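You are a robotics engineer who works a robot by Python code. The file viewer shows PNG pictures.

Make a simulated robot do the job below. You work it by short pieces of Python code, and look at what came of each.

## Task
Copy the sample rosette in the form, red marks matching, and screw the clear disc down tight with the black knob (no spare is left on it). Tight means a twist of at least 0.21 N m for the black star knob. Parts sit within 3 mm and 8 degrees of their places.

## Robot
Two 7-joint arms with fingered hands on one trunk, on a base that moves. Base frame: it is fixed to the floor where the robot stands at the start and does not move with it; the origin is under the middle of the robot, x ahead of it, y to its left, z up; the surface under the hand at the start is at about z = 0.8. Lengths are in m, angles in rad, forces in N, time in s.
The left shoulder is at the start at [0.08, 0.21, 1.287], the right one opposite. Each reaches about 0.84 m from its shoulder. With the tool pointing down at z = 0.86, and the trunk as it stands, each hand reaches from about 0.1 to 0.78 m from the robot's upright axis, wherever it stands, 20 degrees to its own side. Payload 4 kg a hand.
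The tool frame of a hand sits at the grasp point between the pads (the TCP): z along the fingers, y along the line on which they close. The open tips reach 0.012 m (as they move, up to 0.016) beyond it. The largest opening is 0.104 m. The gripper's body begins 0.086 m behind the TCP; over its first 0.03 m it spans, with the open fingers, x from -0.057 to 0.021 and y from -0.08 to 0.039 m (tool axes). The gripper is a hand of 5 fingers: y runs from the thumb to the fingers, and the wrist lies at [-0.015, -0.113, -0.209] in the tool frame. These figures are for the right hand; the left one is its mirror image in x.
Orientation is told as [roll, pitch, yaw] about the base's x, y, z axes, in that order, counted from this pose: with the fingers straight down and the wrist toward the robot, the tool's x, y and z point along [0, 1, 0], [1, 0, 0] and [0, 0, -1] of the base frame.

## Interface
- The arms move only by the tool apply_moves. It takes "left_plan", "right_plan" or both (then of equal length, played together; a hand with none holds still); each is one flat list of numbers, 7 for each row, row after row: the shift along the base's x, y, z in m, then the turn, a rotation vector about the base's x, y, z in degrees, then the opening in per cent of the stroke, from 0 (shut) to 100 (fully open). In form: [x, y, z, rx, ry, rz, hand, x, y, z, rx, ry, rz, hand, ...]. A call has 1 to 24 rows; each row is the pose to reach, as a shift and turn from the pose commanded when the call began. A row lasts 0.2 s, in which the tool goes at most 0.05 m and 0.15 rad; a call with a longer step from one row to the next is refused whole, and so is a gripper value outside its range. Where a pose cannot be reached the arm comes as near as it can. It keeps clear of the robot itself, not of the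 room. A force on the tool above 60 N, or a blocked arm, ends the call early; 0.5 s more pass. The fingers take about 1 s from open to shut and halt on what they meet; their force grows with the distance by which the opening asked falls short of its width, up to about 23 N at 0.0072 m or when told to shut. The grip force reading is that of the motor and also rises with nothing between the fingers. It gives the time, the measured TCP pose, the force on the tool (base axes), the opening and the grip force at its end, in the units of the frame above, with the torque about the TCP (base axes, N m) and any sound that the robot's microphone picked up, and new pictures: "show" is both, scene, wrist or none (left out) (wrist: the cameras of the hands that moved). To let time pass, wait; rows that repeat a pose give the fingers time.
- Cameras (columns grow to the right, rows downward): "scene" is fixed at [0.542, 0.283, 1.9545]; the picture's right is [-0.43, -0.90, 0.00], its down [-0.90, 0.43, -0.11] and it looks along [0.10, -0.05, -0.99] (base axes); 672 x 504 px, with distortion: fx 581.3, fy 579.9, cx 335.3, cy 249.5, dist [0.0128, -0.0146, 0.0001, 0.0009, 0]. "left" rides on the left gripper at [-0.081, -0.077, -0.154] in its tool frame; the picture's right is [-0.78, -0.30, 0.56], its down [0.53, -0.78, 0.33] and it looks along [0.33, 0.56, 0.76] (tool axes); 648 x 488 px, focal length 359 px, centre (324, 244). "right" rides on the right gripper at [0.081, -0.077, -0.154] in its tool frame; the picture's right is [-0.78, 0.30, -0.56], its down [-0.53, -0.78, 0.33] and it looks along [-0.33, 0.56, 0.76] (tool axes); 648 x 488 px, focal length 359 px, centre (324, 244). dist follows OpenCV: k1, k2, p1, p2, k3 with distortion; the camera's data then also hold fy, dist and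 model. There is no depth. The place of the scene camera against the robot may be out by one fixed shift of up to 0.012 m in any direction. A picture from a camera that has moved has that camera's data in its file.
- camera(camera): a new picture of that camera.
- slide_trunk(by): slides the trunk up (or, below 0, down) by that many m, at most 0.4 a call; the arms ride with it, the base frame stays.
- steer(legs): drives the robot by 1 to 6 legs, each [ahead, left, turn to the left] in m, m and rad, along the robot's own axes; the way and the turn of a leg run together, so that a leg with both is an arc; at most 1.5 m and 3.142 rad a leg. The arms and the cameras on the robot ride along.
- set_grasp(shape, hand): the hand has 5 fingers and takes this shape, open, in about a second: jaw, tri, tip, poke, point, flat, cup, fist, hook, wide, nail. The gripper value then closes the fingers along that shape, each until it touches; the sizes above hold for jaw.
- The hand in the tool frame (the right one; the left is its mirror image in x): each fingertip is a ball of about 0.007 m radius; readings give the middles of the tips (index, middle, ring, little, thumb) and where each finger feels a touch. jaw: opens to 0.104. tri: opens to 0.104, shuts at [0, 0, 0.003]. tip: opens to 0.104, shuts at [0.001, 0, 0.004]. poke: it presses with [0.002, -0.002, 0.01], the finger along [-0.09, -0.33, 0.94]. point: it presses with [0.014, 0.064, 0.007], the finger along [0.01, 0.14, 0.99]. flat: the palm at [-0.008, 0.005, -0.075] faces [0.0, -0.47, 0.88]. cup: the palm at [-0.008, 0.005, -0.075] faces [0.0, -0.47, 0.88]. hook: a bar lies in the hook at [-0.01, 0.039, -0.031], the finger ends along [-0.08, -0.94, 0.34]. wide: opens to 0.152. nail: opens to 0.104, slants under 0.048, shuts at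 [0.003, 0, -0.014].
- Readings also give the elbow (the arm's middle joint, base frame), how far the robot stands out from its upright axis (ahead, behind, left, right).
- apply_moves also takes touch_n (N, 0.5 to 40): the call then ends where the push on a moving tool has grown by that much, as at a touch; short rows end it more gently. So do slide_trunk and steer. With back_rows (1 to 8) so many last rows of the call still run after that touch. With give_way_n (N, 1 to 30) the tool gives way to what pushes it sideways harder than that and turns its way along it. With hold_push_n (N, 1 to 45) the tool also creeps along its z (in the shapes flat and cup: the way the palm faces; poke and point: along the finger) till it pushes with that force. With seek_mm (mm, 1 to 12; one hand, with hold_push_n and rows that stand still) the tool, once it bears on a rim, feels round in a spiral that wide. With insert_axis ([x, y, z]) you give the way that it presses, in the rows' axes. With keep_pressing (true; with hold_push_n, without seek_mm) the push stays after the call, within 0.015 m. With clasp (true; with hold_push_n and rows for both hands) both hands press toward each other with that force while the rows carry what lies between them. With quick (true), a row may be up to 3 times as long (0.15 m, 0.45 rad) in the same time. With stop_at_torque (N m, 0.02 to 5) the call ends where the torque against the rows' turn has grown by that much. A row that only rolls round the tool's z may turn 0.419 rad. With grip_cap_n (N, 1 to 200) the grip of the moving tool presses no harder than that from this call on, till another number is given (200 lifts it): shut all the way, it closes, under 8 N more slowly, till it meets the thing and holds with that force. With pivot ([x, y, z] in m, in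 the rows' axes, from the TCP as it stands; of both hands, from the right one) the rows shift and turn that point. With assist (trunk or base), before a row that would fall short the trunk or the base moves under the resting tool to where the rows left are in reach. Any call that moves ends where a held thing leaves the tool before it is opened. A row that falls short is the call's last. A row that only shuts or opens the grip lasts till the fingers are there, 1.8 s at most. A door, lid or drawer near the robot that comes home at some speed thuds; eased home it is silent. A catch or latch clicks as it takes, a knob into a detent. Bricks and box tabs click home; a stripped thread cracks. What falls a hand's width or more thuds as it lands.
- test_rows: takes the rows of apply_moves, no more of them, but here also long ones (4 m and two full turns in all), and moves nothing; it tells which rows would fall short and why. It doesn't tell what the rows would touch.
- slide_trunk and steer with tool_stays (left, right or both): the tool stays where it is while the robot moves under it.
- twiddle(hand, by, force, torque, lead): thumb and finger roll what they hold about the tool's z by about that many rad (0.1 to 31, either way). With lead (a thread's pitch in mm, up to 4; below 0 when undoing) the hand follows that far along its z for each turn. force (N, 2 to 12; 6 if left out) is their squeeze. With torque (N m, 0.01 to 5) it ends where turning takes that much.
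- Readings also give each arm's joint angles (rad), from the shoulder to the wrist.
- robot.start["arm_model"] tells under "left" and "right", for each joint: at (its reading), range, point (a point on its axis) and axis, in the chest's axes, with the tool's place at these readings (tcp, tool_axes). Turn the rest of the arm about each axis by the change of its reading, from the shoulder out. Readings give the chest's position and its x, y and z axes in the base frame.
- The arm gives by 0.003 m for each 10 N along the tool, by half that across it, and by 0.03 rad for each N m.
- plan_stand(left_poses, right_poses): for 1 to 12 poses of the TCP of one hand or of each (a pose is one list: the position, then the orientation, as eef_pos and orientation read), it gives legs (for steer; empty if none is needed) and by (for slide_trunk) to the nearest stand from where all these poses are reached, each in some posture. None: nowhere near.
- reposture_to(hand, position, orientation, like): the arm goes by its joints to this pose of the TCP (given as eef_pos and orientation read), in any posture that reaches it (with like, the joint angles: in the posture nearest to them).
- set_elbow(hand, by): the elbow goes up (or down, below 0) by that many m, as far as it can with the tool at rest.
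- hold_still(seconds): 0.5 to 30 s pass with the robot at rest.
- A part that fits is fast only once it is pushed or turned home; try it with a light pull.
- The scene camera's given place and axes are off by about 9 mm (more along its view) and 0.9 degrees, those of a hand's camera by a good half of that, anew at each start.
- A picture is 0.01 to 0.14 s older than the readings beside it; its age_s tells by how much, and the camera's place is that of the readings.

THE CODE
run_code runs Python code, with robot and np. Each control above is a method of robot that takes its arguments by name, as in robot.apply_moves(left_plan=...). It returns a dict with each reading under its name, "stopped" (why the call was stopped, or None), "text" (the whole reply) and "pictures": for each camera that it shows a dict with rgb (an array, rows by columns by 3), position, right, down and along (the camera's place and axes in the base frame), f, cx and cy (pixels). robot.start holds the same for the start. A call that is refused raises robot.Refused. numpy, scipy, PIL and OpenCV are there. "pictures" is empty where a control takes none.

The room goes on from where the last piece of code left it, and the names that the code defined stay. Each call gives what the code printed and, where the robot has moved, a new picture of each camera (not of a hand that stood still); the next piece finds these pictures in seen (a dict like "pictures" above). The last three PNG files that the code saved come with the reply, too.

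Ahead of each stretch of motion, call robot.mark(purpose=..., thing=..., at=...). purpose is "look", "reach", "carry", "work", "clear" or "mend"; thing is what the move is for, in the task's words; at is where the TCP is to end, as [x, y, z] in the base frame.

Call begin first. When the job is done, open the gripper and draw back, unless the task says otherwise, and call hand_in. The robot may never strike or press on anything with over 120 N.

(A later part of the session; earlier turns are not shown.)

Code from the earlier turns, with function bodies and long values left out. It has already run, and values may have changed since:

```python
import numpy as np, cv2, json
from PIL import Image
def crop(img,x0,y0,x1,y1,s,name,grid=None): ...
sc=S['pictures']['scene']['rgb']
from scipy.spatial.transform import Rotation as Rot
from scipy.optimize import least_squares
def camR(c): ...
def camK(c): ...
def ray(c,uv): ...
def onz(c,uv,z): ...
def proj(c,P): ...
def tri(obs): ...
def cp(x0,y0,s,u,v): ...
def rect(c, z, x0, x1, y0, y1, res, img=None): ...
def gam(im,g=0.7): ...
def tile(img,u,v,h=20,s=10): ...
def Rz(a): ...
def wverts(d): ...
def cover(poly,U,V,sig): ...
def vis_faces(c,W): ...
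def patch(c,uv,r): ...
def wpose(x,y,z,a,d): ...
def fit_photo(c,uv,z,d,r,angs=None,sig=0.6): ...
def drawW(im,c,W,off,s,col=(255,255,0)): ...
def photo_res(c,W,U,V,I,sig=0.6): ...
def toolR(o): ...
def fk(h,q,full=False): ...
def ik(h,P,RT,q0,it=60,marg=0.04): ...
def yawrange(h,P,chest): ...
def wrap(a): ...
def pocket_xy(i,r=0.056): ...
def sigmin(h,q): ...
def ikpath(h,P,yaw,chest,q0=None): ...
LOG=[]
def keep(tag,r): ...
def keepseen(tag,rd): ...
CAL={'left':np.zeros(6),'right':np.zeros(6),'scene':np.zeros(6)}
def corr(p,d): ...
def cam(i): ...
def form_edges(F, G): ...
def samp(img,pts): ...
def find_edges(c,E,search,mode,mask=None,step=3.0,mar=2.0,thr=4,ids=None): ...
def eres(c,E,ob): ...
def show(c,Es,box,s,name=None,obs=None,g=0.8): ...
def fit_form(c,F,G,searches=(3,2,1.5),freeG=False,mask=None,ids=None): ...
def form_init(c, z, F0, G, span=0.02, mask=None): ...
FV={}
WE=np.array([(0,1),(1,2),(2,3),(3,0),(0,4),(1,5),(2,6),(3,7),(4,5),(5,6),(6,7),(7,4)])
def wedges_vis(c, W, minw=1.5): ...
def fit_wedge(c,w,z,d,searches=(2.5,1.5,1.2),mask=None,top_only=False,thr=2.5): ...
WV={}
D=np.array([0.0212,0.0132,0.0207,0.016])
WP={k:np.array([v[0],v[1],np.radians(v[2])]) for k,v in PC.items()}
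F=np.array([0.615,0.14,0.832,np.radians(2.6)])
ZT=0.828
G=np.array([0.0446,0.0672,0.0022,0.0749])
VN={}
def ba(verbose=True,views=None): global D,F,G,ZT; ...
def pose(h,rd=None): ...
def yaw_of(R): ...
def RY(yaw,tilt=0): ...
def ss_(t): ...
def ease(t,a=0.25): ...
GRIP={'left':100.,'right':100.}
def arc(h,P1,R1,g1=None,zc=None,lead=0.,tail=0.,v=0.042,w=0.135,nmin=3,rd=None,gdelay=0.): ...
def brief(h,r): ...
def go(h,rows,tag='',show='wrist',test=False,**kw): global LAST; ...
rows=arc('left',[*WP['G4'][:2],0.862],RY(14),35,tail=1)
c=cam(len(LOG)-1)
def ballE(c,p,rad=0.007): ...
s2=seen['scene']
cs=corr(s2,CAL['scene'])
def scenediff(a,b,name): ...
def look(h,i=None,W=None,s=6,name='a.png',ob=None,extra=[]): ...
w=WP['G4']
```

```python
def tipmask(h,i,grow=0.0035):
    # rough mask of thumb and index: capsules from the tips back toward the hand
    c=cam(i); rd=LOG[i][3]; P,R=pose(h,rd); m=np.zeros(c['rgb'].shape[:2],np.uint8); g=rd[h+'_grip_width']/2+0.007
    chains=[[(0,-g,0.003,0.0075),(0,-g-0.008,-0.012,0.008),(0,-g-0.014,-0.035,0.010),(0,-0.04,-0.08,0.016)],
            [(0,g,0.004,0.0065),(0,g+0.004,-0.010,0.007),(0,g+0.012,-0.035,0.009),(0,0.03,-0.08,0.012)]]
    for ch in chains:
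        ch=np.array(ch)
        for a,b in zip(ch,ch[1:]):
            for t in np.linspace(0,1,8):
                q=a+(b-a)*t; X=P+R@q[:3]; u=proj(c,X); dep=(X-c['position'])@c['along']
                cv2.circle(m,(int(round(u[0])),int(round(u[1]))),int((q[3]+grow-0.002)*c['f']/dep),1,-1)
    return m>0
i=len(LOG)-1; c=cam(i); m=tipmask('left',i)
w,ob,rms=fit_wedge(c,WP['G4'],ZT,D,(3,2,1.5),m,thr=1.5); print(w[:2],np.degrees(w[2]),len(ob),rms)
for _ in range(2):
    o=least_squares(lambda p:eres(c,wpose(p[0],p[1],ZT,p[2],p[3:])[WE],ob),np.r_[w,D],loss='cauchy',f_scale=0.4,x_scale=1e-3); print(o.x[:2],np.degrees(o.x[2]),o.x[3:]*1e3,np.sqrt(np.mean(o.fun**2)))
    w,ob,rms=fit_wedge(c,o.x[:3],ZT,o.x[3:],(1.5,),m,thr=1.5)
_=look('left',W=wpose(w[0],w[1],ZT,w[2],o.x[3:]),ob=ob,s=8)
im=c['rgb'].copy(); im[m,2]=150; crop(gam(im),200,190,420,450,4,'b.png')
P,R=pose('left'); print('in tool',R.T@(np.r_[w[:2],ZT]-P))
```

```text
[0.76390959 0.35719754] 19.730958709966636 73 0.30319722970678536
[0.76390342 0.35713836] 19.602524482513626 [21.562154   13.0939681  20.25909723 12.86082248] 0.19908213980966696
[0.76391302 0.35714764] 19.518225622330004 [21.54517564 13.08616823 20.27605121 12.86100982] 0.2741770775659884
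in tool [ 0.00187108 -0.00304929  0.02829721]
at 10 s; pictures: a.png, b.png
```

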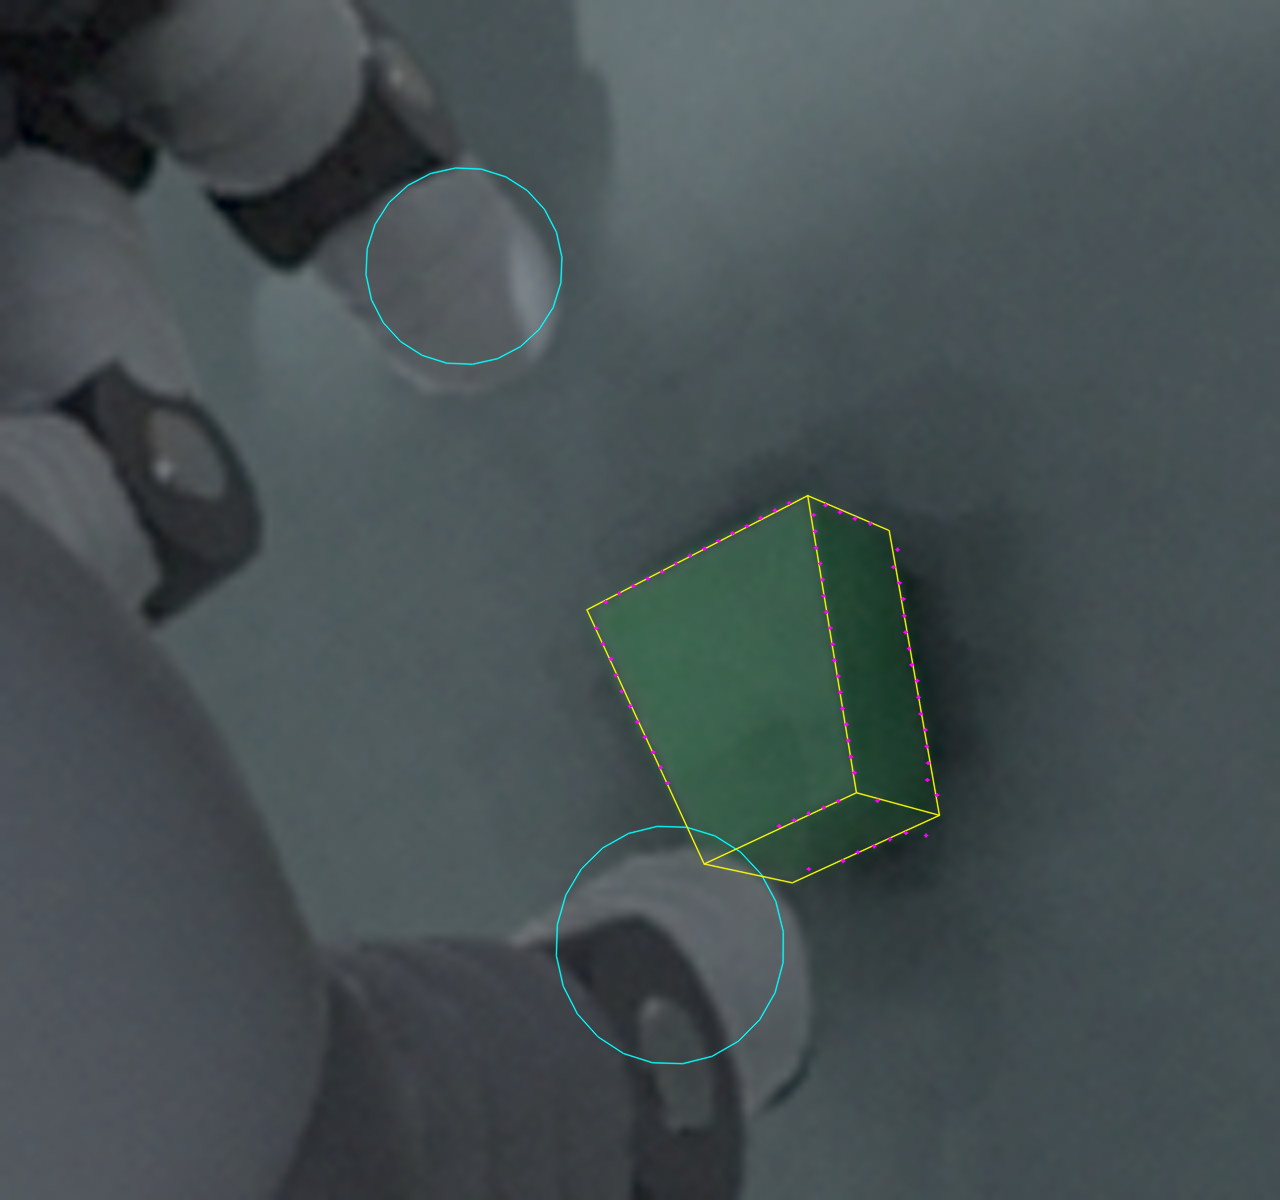

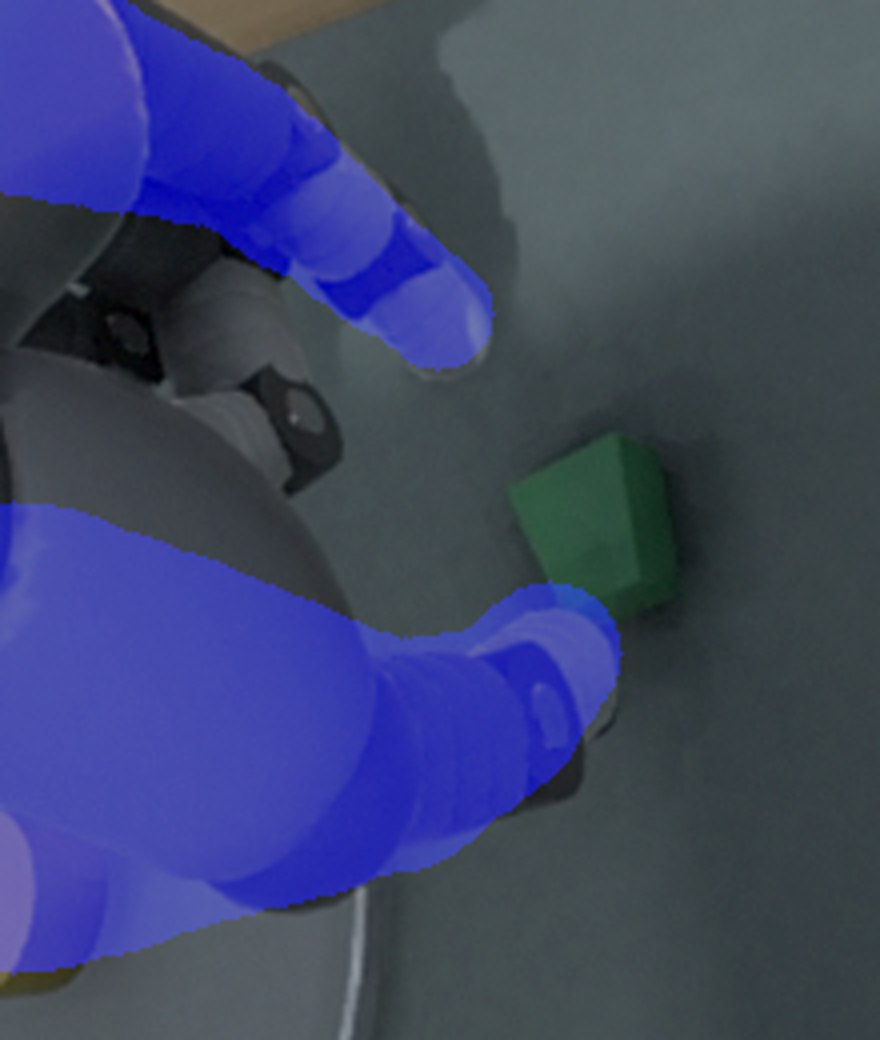

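```python
WV[i,'G4']=ob; WP['G4']=w.copy()
def line(h,pts,R1=None,g=None):
    # rows through absolute points; the turn is spread over the first rows
    P0,R0=pose(h); rv=np.zeros(3) if R1 is None else np.degrees(Rot.from_matrix(R1@R0.T).as_rotvec()); n=max(1,int(np.ceil(np.linalg.norm(rv)/6)))
    return np.array([np.r_[np.array(p)-P0,rv*min(1,(k+1)/n),GRIP[h] if g is None else (g if np.isscalar(g) else g[k])] for k,p in enumerate(pts)])
zs=[0.847,0.838,0.831,0.828]+list(np.arange(0.827,0.8155,-0.001))
r=go('left',line('left',[[w[0],w[1],z] for z in zs],RY(np.degrees(w[2]))),'touch G4',touch_n=2.0); print(r['text'][:900])
_=look('left',W=wpose(w[0],w[1],ZT,w[2],D))
```

```text
left t 12.8 stop stopped in row 12 (left hand): the force on the tool changed by as much as was asked; the commanded pose now lies on the row's line, as far along as the tool got pos [0.7627, 0.3569, 0.8237] ori [-0.1 -0.2 19.7] F [-0.2, -0.1, 0.4] w 0.0387 gf 0.1
t: 12.8
left_eef_pos: [0.7627, 0.3569, 0.8237]
left_orientation: [-0.002, -0.004, 0.344]
left_contact_force: [-0.2, -0.1, 0.4]
left_ft_torque: [0.01, -0.01, 0.01]
left_grip_width: 0.0387
left_finger_force: 0.1
left_shape: tip
left_fingertips: [[-0.0006, 0.0248, 0.0043], [0.009, -0.0043, -0.047], [0.025, -0.007, -0.0548], [0.0359, -0.008, -0.0613], [0.0004, -0.0273, 0.002]]
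left_joint angles: [0.18, 0.545, 0.058, 1.243, -0.101, -1.138, 0.117]
left_elbow: [0.3681, 0.2645, 0.9506]
right_eef_pos: [0.659, -0.1572, 0.9917]
right_orientation: [0.0, 0.001, 0.003]
right_contact_force: [0.3, 0.0, -0.2]
right_ft_torque: [0.01, -0.01, -0.03]
right_grip_width: 0.1041
right_finger_force: 0.1
right_shape: tip
right_fingertips: [[0.0008, 0.0577, 0.0022], [-0.0087, -0.0034, -0.0476], [-0.0253, -0.0075, -0.054], [-0.0363, -0.0087, -0.0622], [0.0002, -0.06, 0.0025]]
right_joint angles: [0.059, 0.571, -0.09
at 13 s; pictures: scene, left, a.png
```

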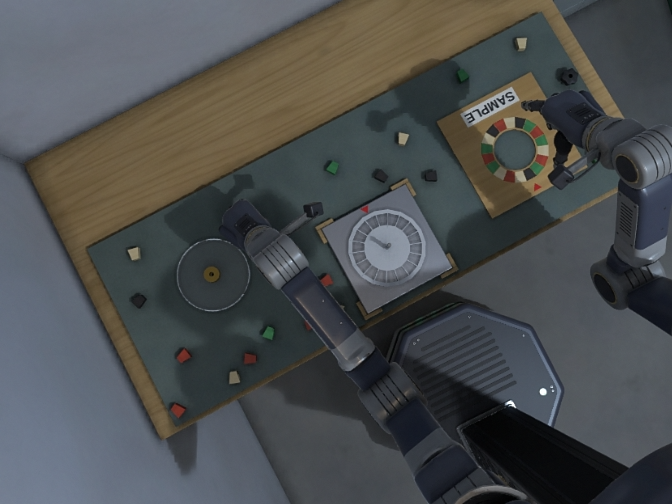

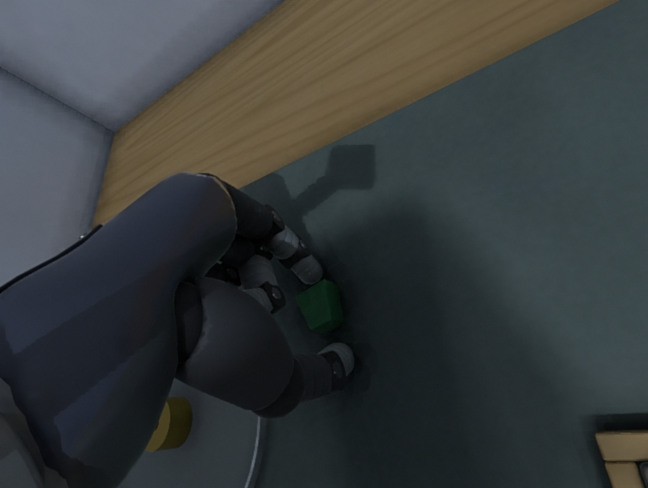

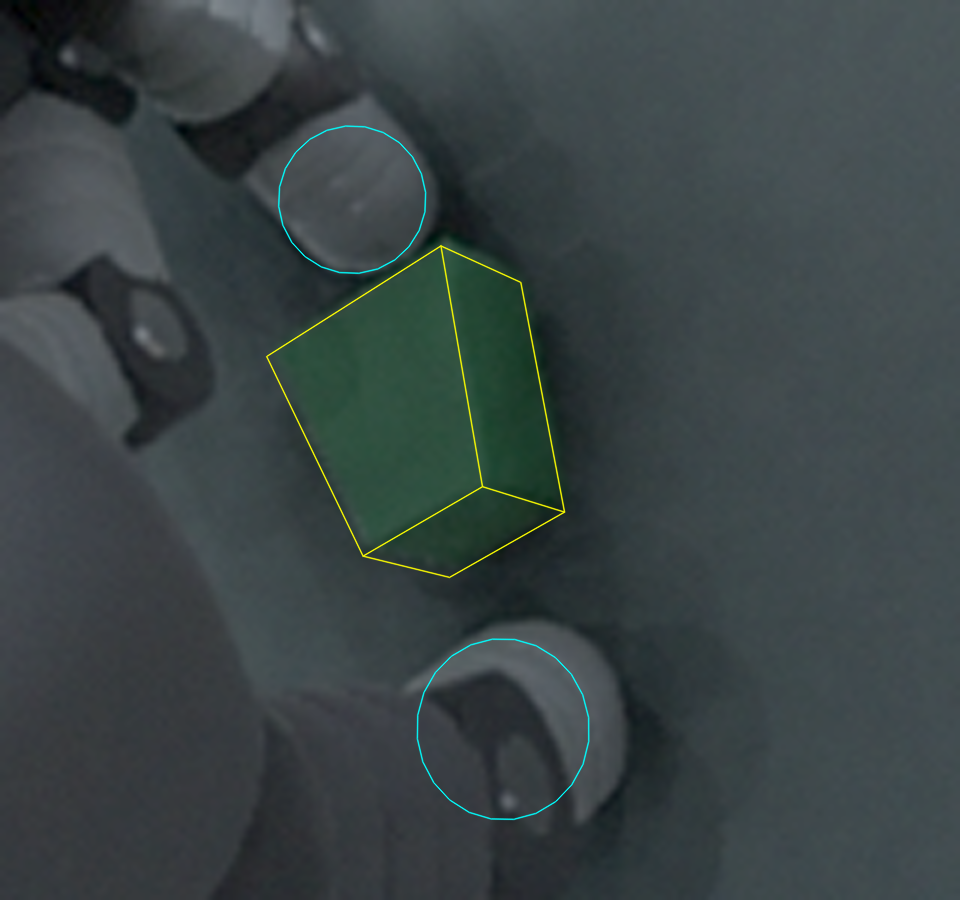

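```python
i=len(LOG)-1; c=cam(i); m=tipmask('left',i)
D=np.array([0.0216,0.0131,0.0203,0.0131])
w,ob,rms=fit_wedge(c,WP['G4'],ZT,D,(2,1.5),m,thr=1.5); print(w[:2],np.degrees(w[2]),len(ob),rms); WV[i,'G4']=ob
ZG=0.8263
p=[w[0],w[1],ZG]
r=go('left',line('left',[p,p],RY(np.degrees(w[2])),g=[35,0]),'grip G4',grip_cap_n=5); print(r['text'][:700])
_=look('left',W=wpose(w[0],w[1],ZT,w[2],D))
```

```text
[0.76449485 0.35666781] 19.23622395493328 98 0.4146522604054798
left t 14.7 stop None pos [0.7654, 0.3571, 0.8256] ori [ 0.3  0.1 19.2] F [0.8, 0.0, -0.1] w 0.0192 gf 5.3
t: 14.7
left_eef_pos: [0.7654, 0.3571, 0.8256]
left_orientation: [0.005, 0.001, 0.335]
left_contact_force: [0.8, 0.0, -0.1]
left_ft_torque: [0.0, 0.02, 0.01]
left_grip_width: 0.0192
left_finger_force: 5.3
left_shape: tip
left_fingertips: [[-0.0008, 0.0157, 0.0037], [0.0078, -0.0023, -0.0514], [0.0252, -0.0067, -0.0586], [0.0361, -0.0076, -0.0657], [-0.0001, -0.0171, 0.0033]]
left_touch: [[-0.001, 0.0107, 0.0035], -, -, -, [0.0006, -0.0109, 0.0031]]
left_joint angles: [0.182, 0.56, 0.056, 1.23, -0.099, -1.148, 0.105]
left_elbow: [0.369, 0.2648, 0.9513]
right_eef_pos: [0.659, -0.1572, 0.9918]
right_orientation: [0.0, 0.001, 0.003]
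right_contact_force: [0.3, -0.4, 0.4]
right_ft_torque: [0.0, 0.
at 15 s; pictures: scene, left, a.png
```

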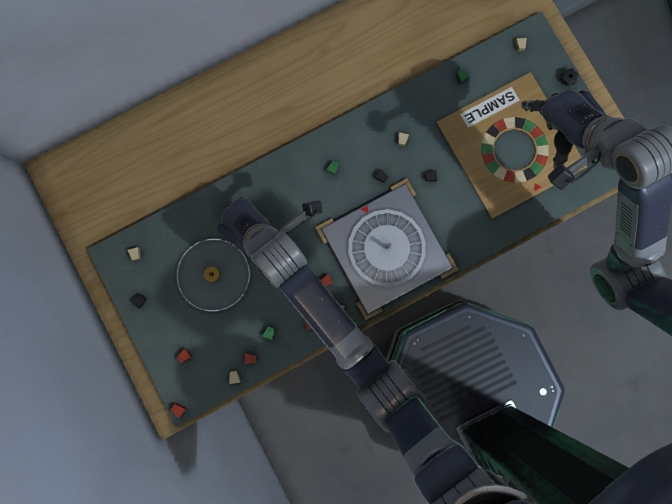

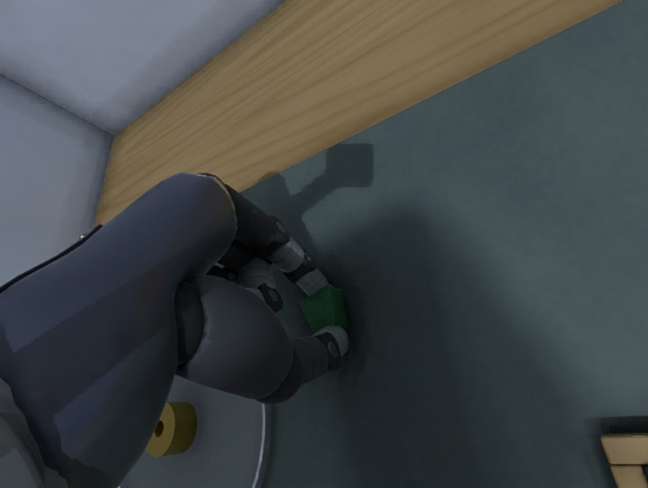

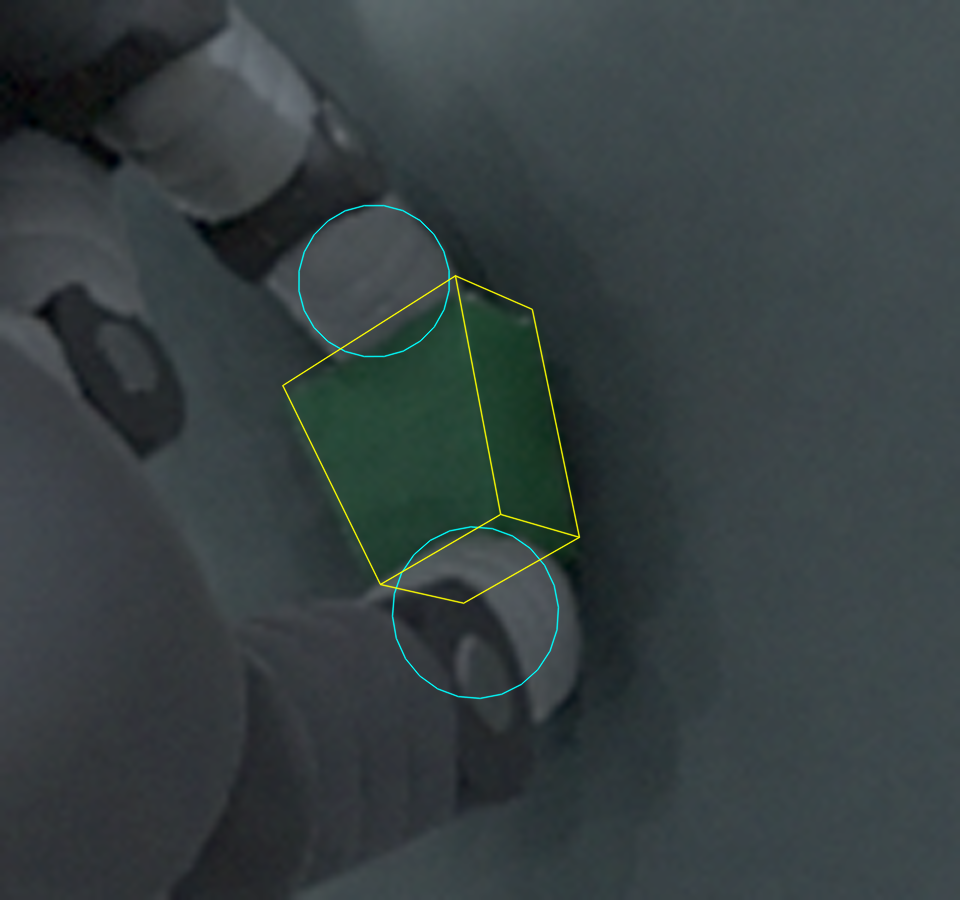

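```python
def pocket(k):
    a=F[3]+np.radians(20*k); r_=(G[0]+G[1])/2
    return np.array([F[0]+r_*np.cos(a),F[1]+r_*np.sin(a)]),wrap(np.degrees(a))
pt,_=tri([(cam(2),cp(270,60,4,405,613)),(cam(8),cp(365,220,6,408,466)),(cam(0),cp(280,130,5,546,574))]); print('post top',pt,_)
ZPOST=pt[2]
def handpts(h,gw):
    g=gw/2+0.007; sx=1 if h=='left' else -1; o=[]
    for ch in [[(0,-g,0.004,0.008),(0,-g-0.008,-0.012,0.008),(0,-g-0.014,-0.035,0.010),(0,-0.04,-0.08,0.016)],[(0,g,0.004,0.008),(0,g+0.004,-0.010,0.007),(0,g+0.012,-0.035,0.009),(0,0.03,-0.08,0.012)],
               [(0.009*sx,-0.003,-0.047,0.008),(0.009*sx,0.03,-0.04,0.01)],[(0.025*sx,-0.007,-0.055,0.008),(0.027*sx,0.028,-0.045,0.01)],[(0.036*sx,-0.008,-0.061,0.008),(0.044*sx,0.022,-0.055,0.01)],[(-0.007,0,0.008,0.008),(0.007,0,0.008,0.008)]]:
        ch=np.array(ch)
        for a,b in zip(ch,ch[1:]): o+=[a+(b-a)*t for t in np.linspace(0,1,5)]
    return np.array(o)
def postclear(h,rows,gw=0.036):
    P0,R0=pose(h); hp=handpts(h,gw); rr=np.vstack([np.zeros(7),rows]); out=[]
    for a,b in zip(rr,rr[1:]):
        m=9
        for t in (0.25,0.5,0.75,1):
            x=a+(b-a)*t; Q=hp[:,:3]@(Rot.from_rotvec(np.radians(x[3:6])).as_matrix()@R0).T+P0+x[:3]
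            d=np.hypot(np.clip(np.hypot(Q[:,0]-F[0],Q[:,1]-F[1])-0.004,0,None),np.clip(Q[:,2]-ZPOST,0,None))-hp[:,3]; m=min(m,d.min())
        out.append(m)
    return np.round(np.array(out)*1e3).astype(int)
xy,a=pocket(14)
rows=arc('left',[*xy,0.855],RY(a),0,zc=0.915,lead=1,tail=2.5)
print(np.round(rows,3)); print(postclear('left',rows,0.02)); t=go('left',rows,test=True)
```

```text
post top [0.6096314  0.14193181 0.8753074 ] [array([-0.5,  0.6]), array([ 0.6, -0.5]), array([ 0.1, -0.1])]
[[  0.      0.      0.013   0.      0.      0.      0.   ]
 [ -0.001  -0.002   0.044  -0.002  -0.001  -0.839   0.   ]
 [ -0.005  -0.009   0.075  -0.009  -0.005  -3.357   0.   ]
 [ -0.011  -0.021   0.089  -0.02   -0.01   -7.554   0.   ]
 [ -0.02   -0.038   0.089  -0.037  -0.016 -13.429   0.   ]
 [ -0.031  -0.058   0.089  -0.059  -0.022 -20.655   0.   ]
 [ -0.042  -0.078   0.089  -0.082  -0.024 -27.999   0.   ]
 [ -0.053  -0.099   0.089  -0.106  -0.024 -35.344   0.   ]
 [ -0.064  -0.119   0.089  -0.131  -0.021 -42.688   0.   ]
 [ -0.075  -0.14    0.089  -0.156  -0.015 -50.032   0.   ]
 [ -0.085  -0.16    0.089  -0.181  -0.006 -57.376   0.   ]
 [ -0.096  -0.181   0.089  -0.207   0.007 -64.72    0.   ]
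 [ -0.107  -0.201   0.089  -0.232   0.022 -72.064   0.   ]
 [ -0.118  -0.222   0.089  -0.258   0.042 -79.408   0.   ]
 [ -0.128  -0.241   0.089  -0.28    0.062 -86.11    0.   ]
 [ -0.136  -0.255   0.089  -0.297   0.08  -91.146   0.   ]
 [ -0.141  -0.264   0.089  -0.308   0.093 -94.503   0.   ]
 [ -0.143  -0.269   0.083  -0.313   0.099 -96.181   0.   ]
 [ -0.144  -0.269   0.062  -0.314   0.1   -96.391   0.   ]
 [ -0.144  -0.269   0.04   -0.314   0.1   -96.391   0.   ]
 [ -0.144  -0.269   0.029  -0.314   0.1   -96.391   0.   ]]
[216 219 224 218 202 182 162 141 118  97  77  58  43  35  33  33  36  37  27  18  15]
test: every row is in reach
left fingertips at the last pose, as now bent (base frame): [[0.624, 0.071, 0.852], [0.629, 0.091, 0.908], [0.644, 0.099, 0.915], [0.655, 0.103, 0.922], [0.618, 0.103, 0.853]]
at 15 s; pictures: scene
```

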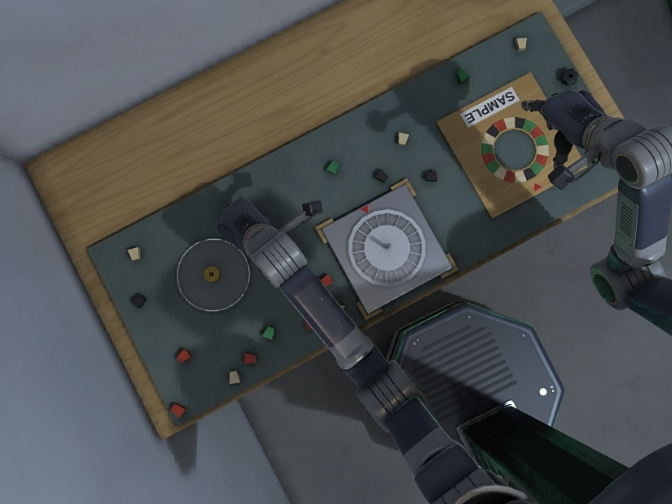

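```python
rows=arc('left',[*xy,0.855],RY(a),0,zc=0.905,lead=0.7,tail=1.5,w=0.145)
print(postclear('left',rows,0.02))
robot.mark(purpose='carry',thing='green wedge',at=[*xy,0.839])
r=go('left',rows,'hover G4'); print(r['text'][:600])
i=len(LOG)-1; c=cam(i)
_=look('left',extra=[(form_edges(F,G),(255,128,0))])
```

```text
[216 218 219 205 184 162 139 114  90  67  47  32  25  24  27  28  19  15]
left t 18.8 stop None pos [0.621, 0.0873, 0.8571] ori [ -0.2   0.2 -77. ] F [-0.2, -0.1, 0.8] w 0.019 gf 5.2
t: 18.8
left_eef_pos: [0.621, 0.0873, 0.8571]
left_orientation: [-0.003, 0.004, -1.344]
left_contact_force: [-0.2, -0.1, 0.8]
left_ft_torque: [0.0, -0.01, -0.01]
left_grip_width: 0.019
left_finger_force: 5.2
left_shape: tip
left_fingertips: [[-0.0008, 0.0157, 0.0037], [0.008, -0.0017, -0.0566], [0.0245, -0.0059, -0.0644], [0.0376, -0.0067, -0.0693], [-0.0001, -0.0171, 0.0033]]
left_touch: [[-0.0007, 0.0118, 0.0036], -, -, -, [0.0001, -0.0107, 0.0031]]
left_joint angles: [0.033, 0.443, -0.187, 1.511, 0.677, -1.655, -1.038]
left_elbow: [0.3376, 0.2464, 0.9379]
right_eef_pos: [0.659, -0.1576, 0.9
at 19 s; pictures: scene, left, a.png
```

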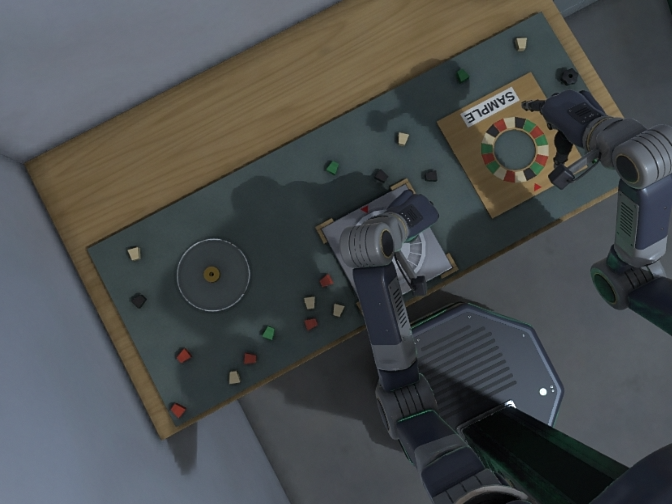

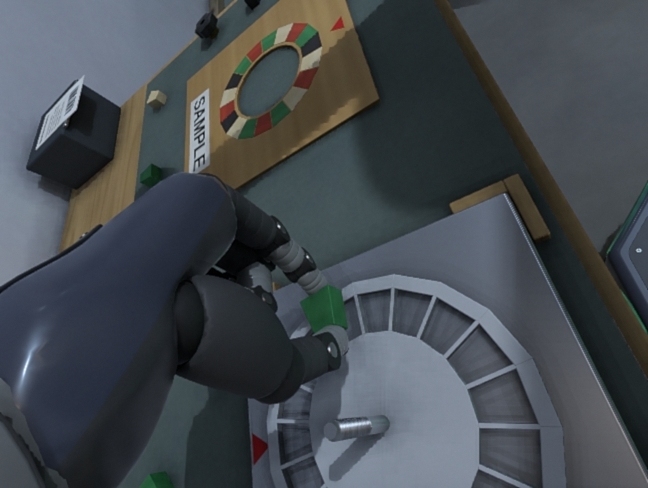

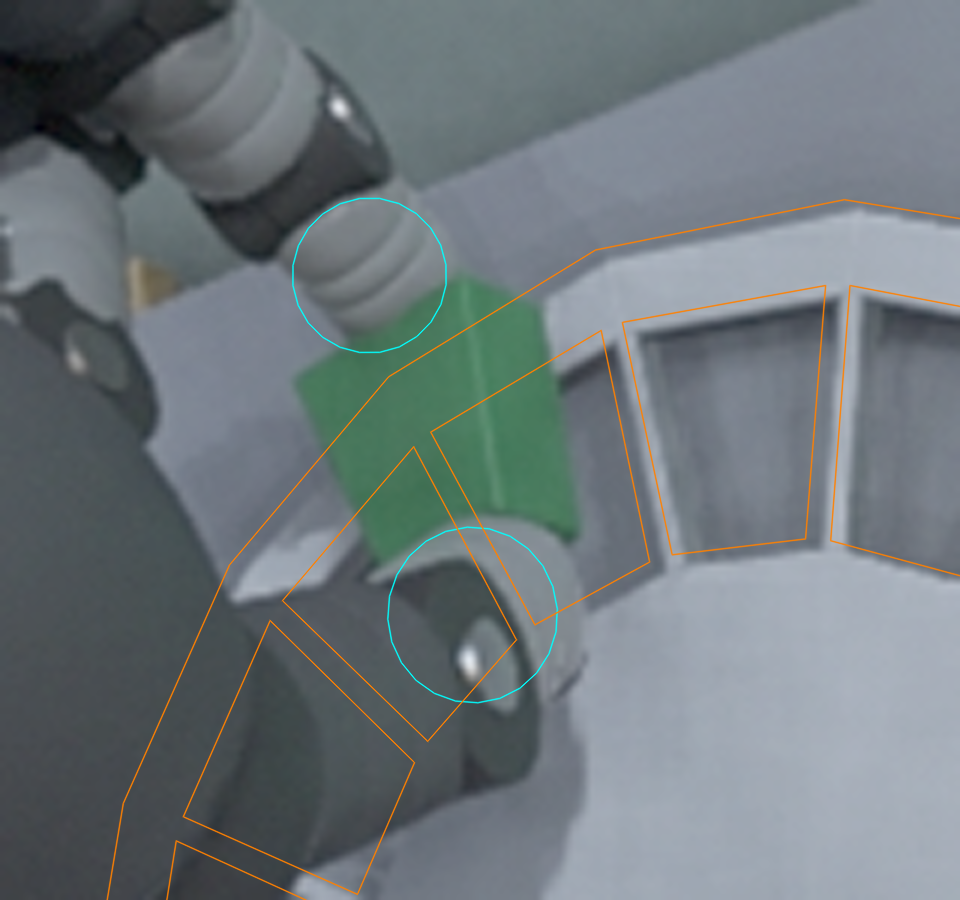

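```python
PLACED={}
DEPTH=0.004
def bodymask(h):
    p=np.array([(0,272),(85,222),(170,168),(222,168),(297,228),(335,280),(352,310),(360,372),(305,405),(275,422),(215,410),(178,385),(163,425),(125,488),(0,488)])
    if h=='right':p[:,0]=647-p[:,0]
    m=np.zeros((488,648),np.uint8); cv2.fillPoly(m,[p.astype(np.int32)],1); return m
def hullmask(m,c,Q,grow=3):
    if ((Q-c['position'])@c['along']).min()<0.02:return
    uv=proj(c,Q); hl=np.round(cv2.convexHull(uv.astype(np.float32))).astype(np.int32); cv2.fillPoly(m,[hl],1); cv2.polylines(m,[hl],True,1,2*grow+1)
def postpts():
    t=np.linspace(0,2*np.pi,12); return np.array([[F[0]+0.0045*np.cos(a),F[1]+0.0045*np.sin(a),z] for a in t for z in(F[2],ZPOST)])
def placedW(k):
    xy,a=pocket(k); return wpose(xy[0],xy[1],F[2]-DEPTH+D[3],np.radians(a),D)
def formmask(h,c,held=None):
    m=bodymask(h); hullmask(m,c,postpts())
    for k in PLACED: hullmask(m,c,placedW(k))
    if held is not None: hullmask(m,c,held,4)
    return m>0
def locate(i,held=None,searches=(5,3,2,1.5),verbose=True,d0=None):
    # camera of view i refined against the form; returns the camera and the true tool pose it implies
    h=LOG[i][1]; p=LOG[i][2]; d=np.zeros(6) if d0 is None else d0.copy(); E=form_edges(F,G); sv=np.r_[[.0012]*3,[.003]*3]
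    for s in searches:
        c=corr(p,CAL[h]+d); ob=find_edges(c,E,s,'dark',formmask(h,c,held),thr=3)
        def f(x):
            e=eres(corr(p,CAL[h]+x),E,ob); k=max(0.5,s/3)
            return np.r_[np.sign(e)*np.sqrt(k*k*np.log1p((e/k)**2))/0.6,x/sv]
        d=least_squares(f,d,x_scale=1e-3).x
    c=corr(p,CAL[h]+d); e=eres(c,E,ob); c0=cam(i); P,R=pose(h,LOG[i][3])
    Q=camR(c).T@camR(c0); Pt=c['position']+Q@(P-c0['position']); Rt=Q@R
    if verbose: print(' form fit n',len(ob),'med',np.median(abs(e)).round(2),'inl',np.mean(abs(e)<0.8).round(2),'tool seen-read mm',np.round((Pt-P)*1e3,1),'deg',np.round(np.degrees(Rot.from_matrix(Q).as_rotvec()),2))
    return c,Pt,Rt,ob[abs(e)<1.2],d
P,R=pose('left'); Pg,Rg=pose('left',LOG[i-1][3]); print(LOG[i-1][0])
held=(wpose(w[0],w[1],ZT,w[2],D)-Pg)@Rg@R.T+P
c,Pt,Rt,ob,d=locate(i,held); FV[i]=ob
ba()
c,Pt,Rt,ob,d=locate(i,held,d0=VN[i],searches=(2,1.5)); FV[i]=ob
_=show(c,[(form_edges(F,G),(255,255,0))],(250,260,580,488),4,'a.png',ob)
```

```text
grip G4
 form fit n 529 med 0.31 inl 0.96 tool seen-read mm [ 0.5 -0.8  1.8] deg [-0.04 -0.03 -0.02]
it 4 cost 327
left [  2.    0.    2.6 -12.2   7.3  -0.6] sd [1.3 0.9 1.6 1.8 1.5 2.3]
right [-0.8 -1.  -0.7  5.3 -1.3  8.1] sd [1.7 1.5 1.7 3.1 3.  2.8]
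scene [-3.3  4.9  0.8 -4.9 -0.4 -2.1] sd [5.1 4.8 3.  4.2 4.5 3. ]
F [0.6101 0.1432 0.8247] 2.82 sd [0.5 0.6 2.2 2.9] G [44.76 67.58  2.11 75.31] ZT 0.8214 D [21.86 13.21 20.59 13.36]
view noise [0.16 0.28 0.24 0.8  0.46 0.41]
 form fit n 535 med 0.12 inl 1.0 tool seen-read mm [-0.  -0.   0.5] deg [-0.   -0.   -0.04]
at 19 s; pictures: a.png
```

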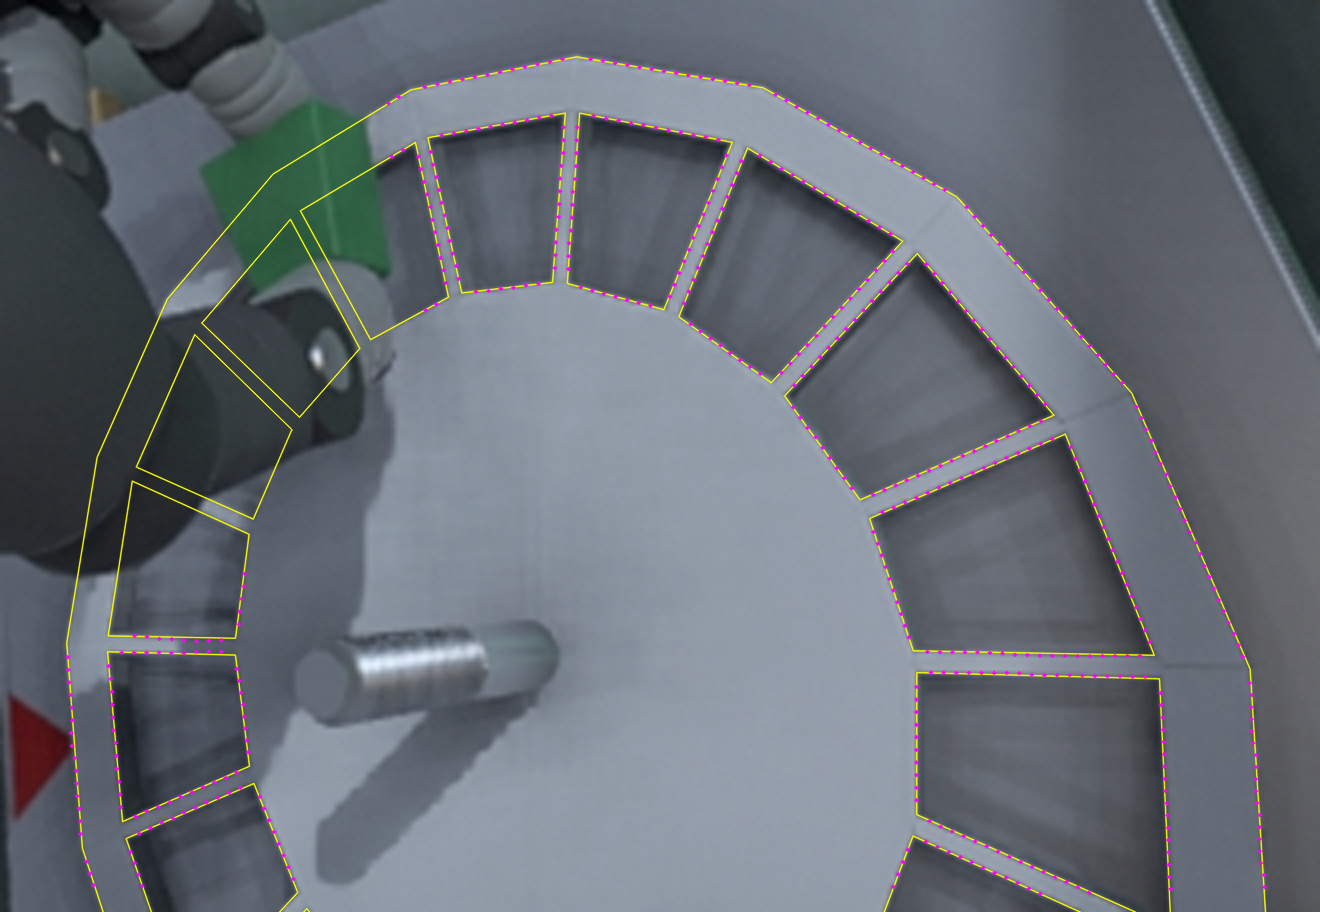

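```python
EXTRA=[lambda x:np.array([(x[26]-x[30]-0.812)/0.0006])]
ba()
ZPOST=F[2]+0.0465
c,Pt,Rt,ob,d=locate(i,held,d0=VN[i],searches=(2,1.5))
def thumbmask(h,i):
    c=cam(i); rd=LOG[i][3]; P,R=pose(h,rd); m=np.zeros(c['rgb'].shape[:2],np.uint8); g=rd[h+'_grip_width']/2+0.0075
    ch=np.array([(0,-g,0.0055,0.0078),(0,-g-0.008,-0.012,0.0092),(0,-g-0.014,-0.035,0.011),(0,-0.04,-0.08,0.017)])
    for a,b in zip(ch,ch[1:]):
        for t in np.linspace(0,1,8):
            q=a+(b-a)*t; X=P+R@q[:3]; u=proj(c,X); dep=(X-c['position'])@c['along']
            cv2.circle(m,(int(round(u[0])),int(round(u[1]))),int(q[3]*c['f']/dep+1.5),1,-1)
    return m>0
def heldW(x,B,P,R): # x: top-face middle in the tool frame (3), small turn in tool axes (3); B: wedge axes in the tool frame
    return (wverts(D)@(Rot.from_rotvec(x[3:]).as_matrix()@B).T+x[:3])@R.T+P
def fit_held(i,x0,B,searches=(4,2.5,1.5,1.5),sig=(.002,.001,.0008,.02,.06,.05),thr=1.5):
    h=LOG[i][1]; c=cam(i); P,R=pose(h,LOG[i][3]); m=thumbmask(h,i); x=np.array(x0,float); sig=np.array(sig)
    for s in searches:
        W=heldW(x,B,P,R); ob=find_edges(c,W[WE],s,'any',m,step=2.0,mar=2,thr=thr,ids=wedges_vis(c,W,2.5))
        def f(y):
            e=eres(c,heldW(y,B,P,R)[WE],ob); k=max(0.4,s/3.5); return np.r_[np.sign(e)*np.sqrt(k*k*np.log1p((e/k)**2))/0.7,(y-x0)/sig]
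        o=least_squares(f,x,x_scale=[1e-3]*3+[.05]*3); x=o.x
    e=eres(c,heldW(x,B,P,R)[WE],ob); sd=np.sqrt(np.diag(np.linalg.inv(o.jac.T@o.jac)))
    print(' held mm',np.round(x[:3]*1e3,2),'deg',np.round(np.degrees(x[3:]),1),'sd',np.round(sd[:3]*1e3,2),np.round(np.degrees(sd[3:]),1),'n',len(ob),'med',np.median(abs(e)).round(2),'inl',np.mean(abs(e)<0.8).round(2))
    return x,ob
def Bof(sgn): # sgn +1: wide face toward the index
    return np.array([[0,sgn,0],[sgn,0,0],[0,0,-1.]]).T
w=WP['G4']; x0=np.r_[Rg.T@(np.r_[w[:2],ZT]-Pg),0,0,0]; print(x0); x0[1]=0
B=Bof(1); print(np.linalg.det(B))
xg,obg=fit_held(i-1,x0,B)
x,obw=fit_held(i,x0,B)
_=look('left',W=heldW(x,B,*pose('left')),ob=obw,s=8)
im=gam(c['rgb']).copy(); im[thumbmask('left',i),2]=150; crop(im,270,260,390,380,6,'b.png')
im=rect(c,F[2],F[0]-0.085,F[0]+0.085,F[1]-0.085,F[1]+0.085,0.00015); Image.fromarray(np.clip((im.astype(float)-50)*2.2,0,255).astype(np.uint8)).save('c.png'); print(c['position']-F[:3])
```

```text
it 2 cost 329
left [  0.3  -1.1   0.3 -12.3   7.3  -0.5] sd [0.7 0.6 0.8 1.8 1.5 2.3]
right [ 0.4 -1.7 -2.9  6.1 -0.8  8.6] sd [1.5 1.4 1.  3.  3.  2.8]
scene [-3.   4.5 -1.  -5.  -0.3 -2.1] sd [5.1 4.7 2.8 4.2 4.5 3. ]
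F [0.61   0.1431 0.8282] 2.82 sd [0.5 0.5 0.8 2.9] G [44.72 67.51  2.11 75.23] ZT 0.8251 D [21.81 13.18 20.55 13.3 ]
view noise [0.17 0.26 0.26 0.75 0.45 0.41]
 form fit n 534 med 0.12 inl 1.0 tool seen-read mm [ 0.  -0.1  0.6] deg [-0.01 -0.   -0.04]
[ 0.00176919 -0.00054066  0.00055325  0.          0.          0.        ]
1.0
 held mm [ 1.73 -1.54  0.3 ] deg [0.3 0.9 1.1] sd [0.32 0.37 0.63] [1.1 0.7 0.8] n 67 med 0.22 inl 0.99
 held mm [ 1.69 -0.16  1.4 ] deg [ 0.4 -3.8  2.1] sd [0.33 0.39 0.68] [1.  0.7 0.8] n 70 med 0.19 inl 0.89
[-0.08544319 -0.00104392  0.18243431]
at 19 s; pictures: a.png, b.png, c.png
```

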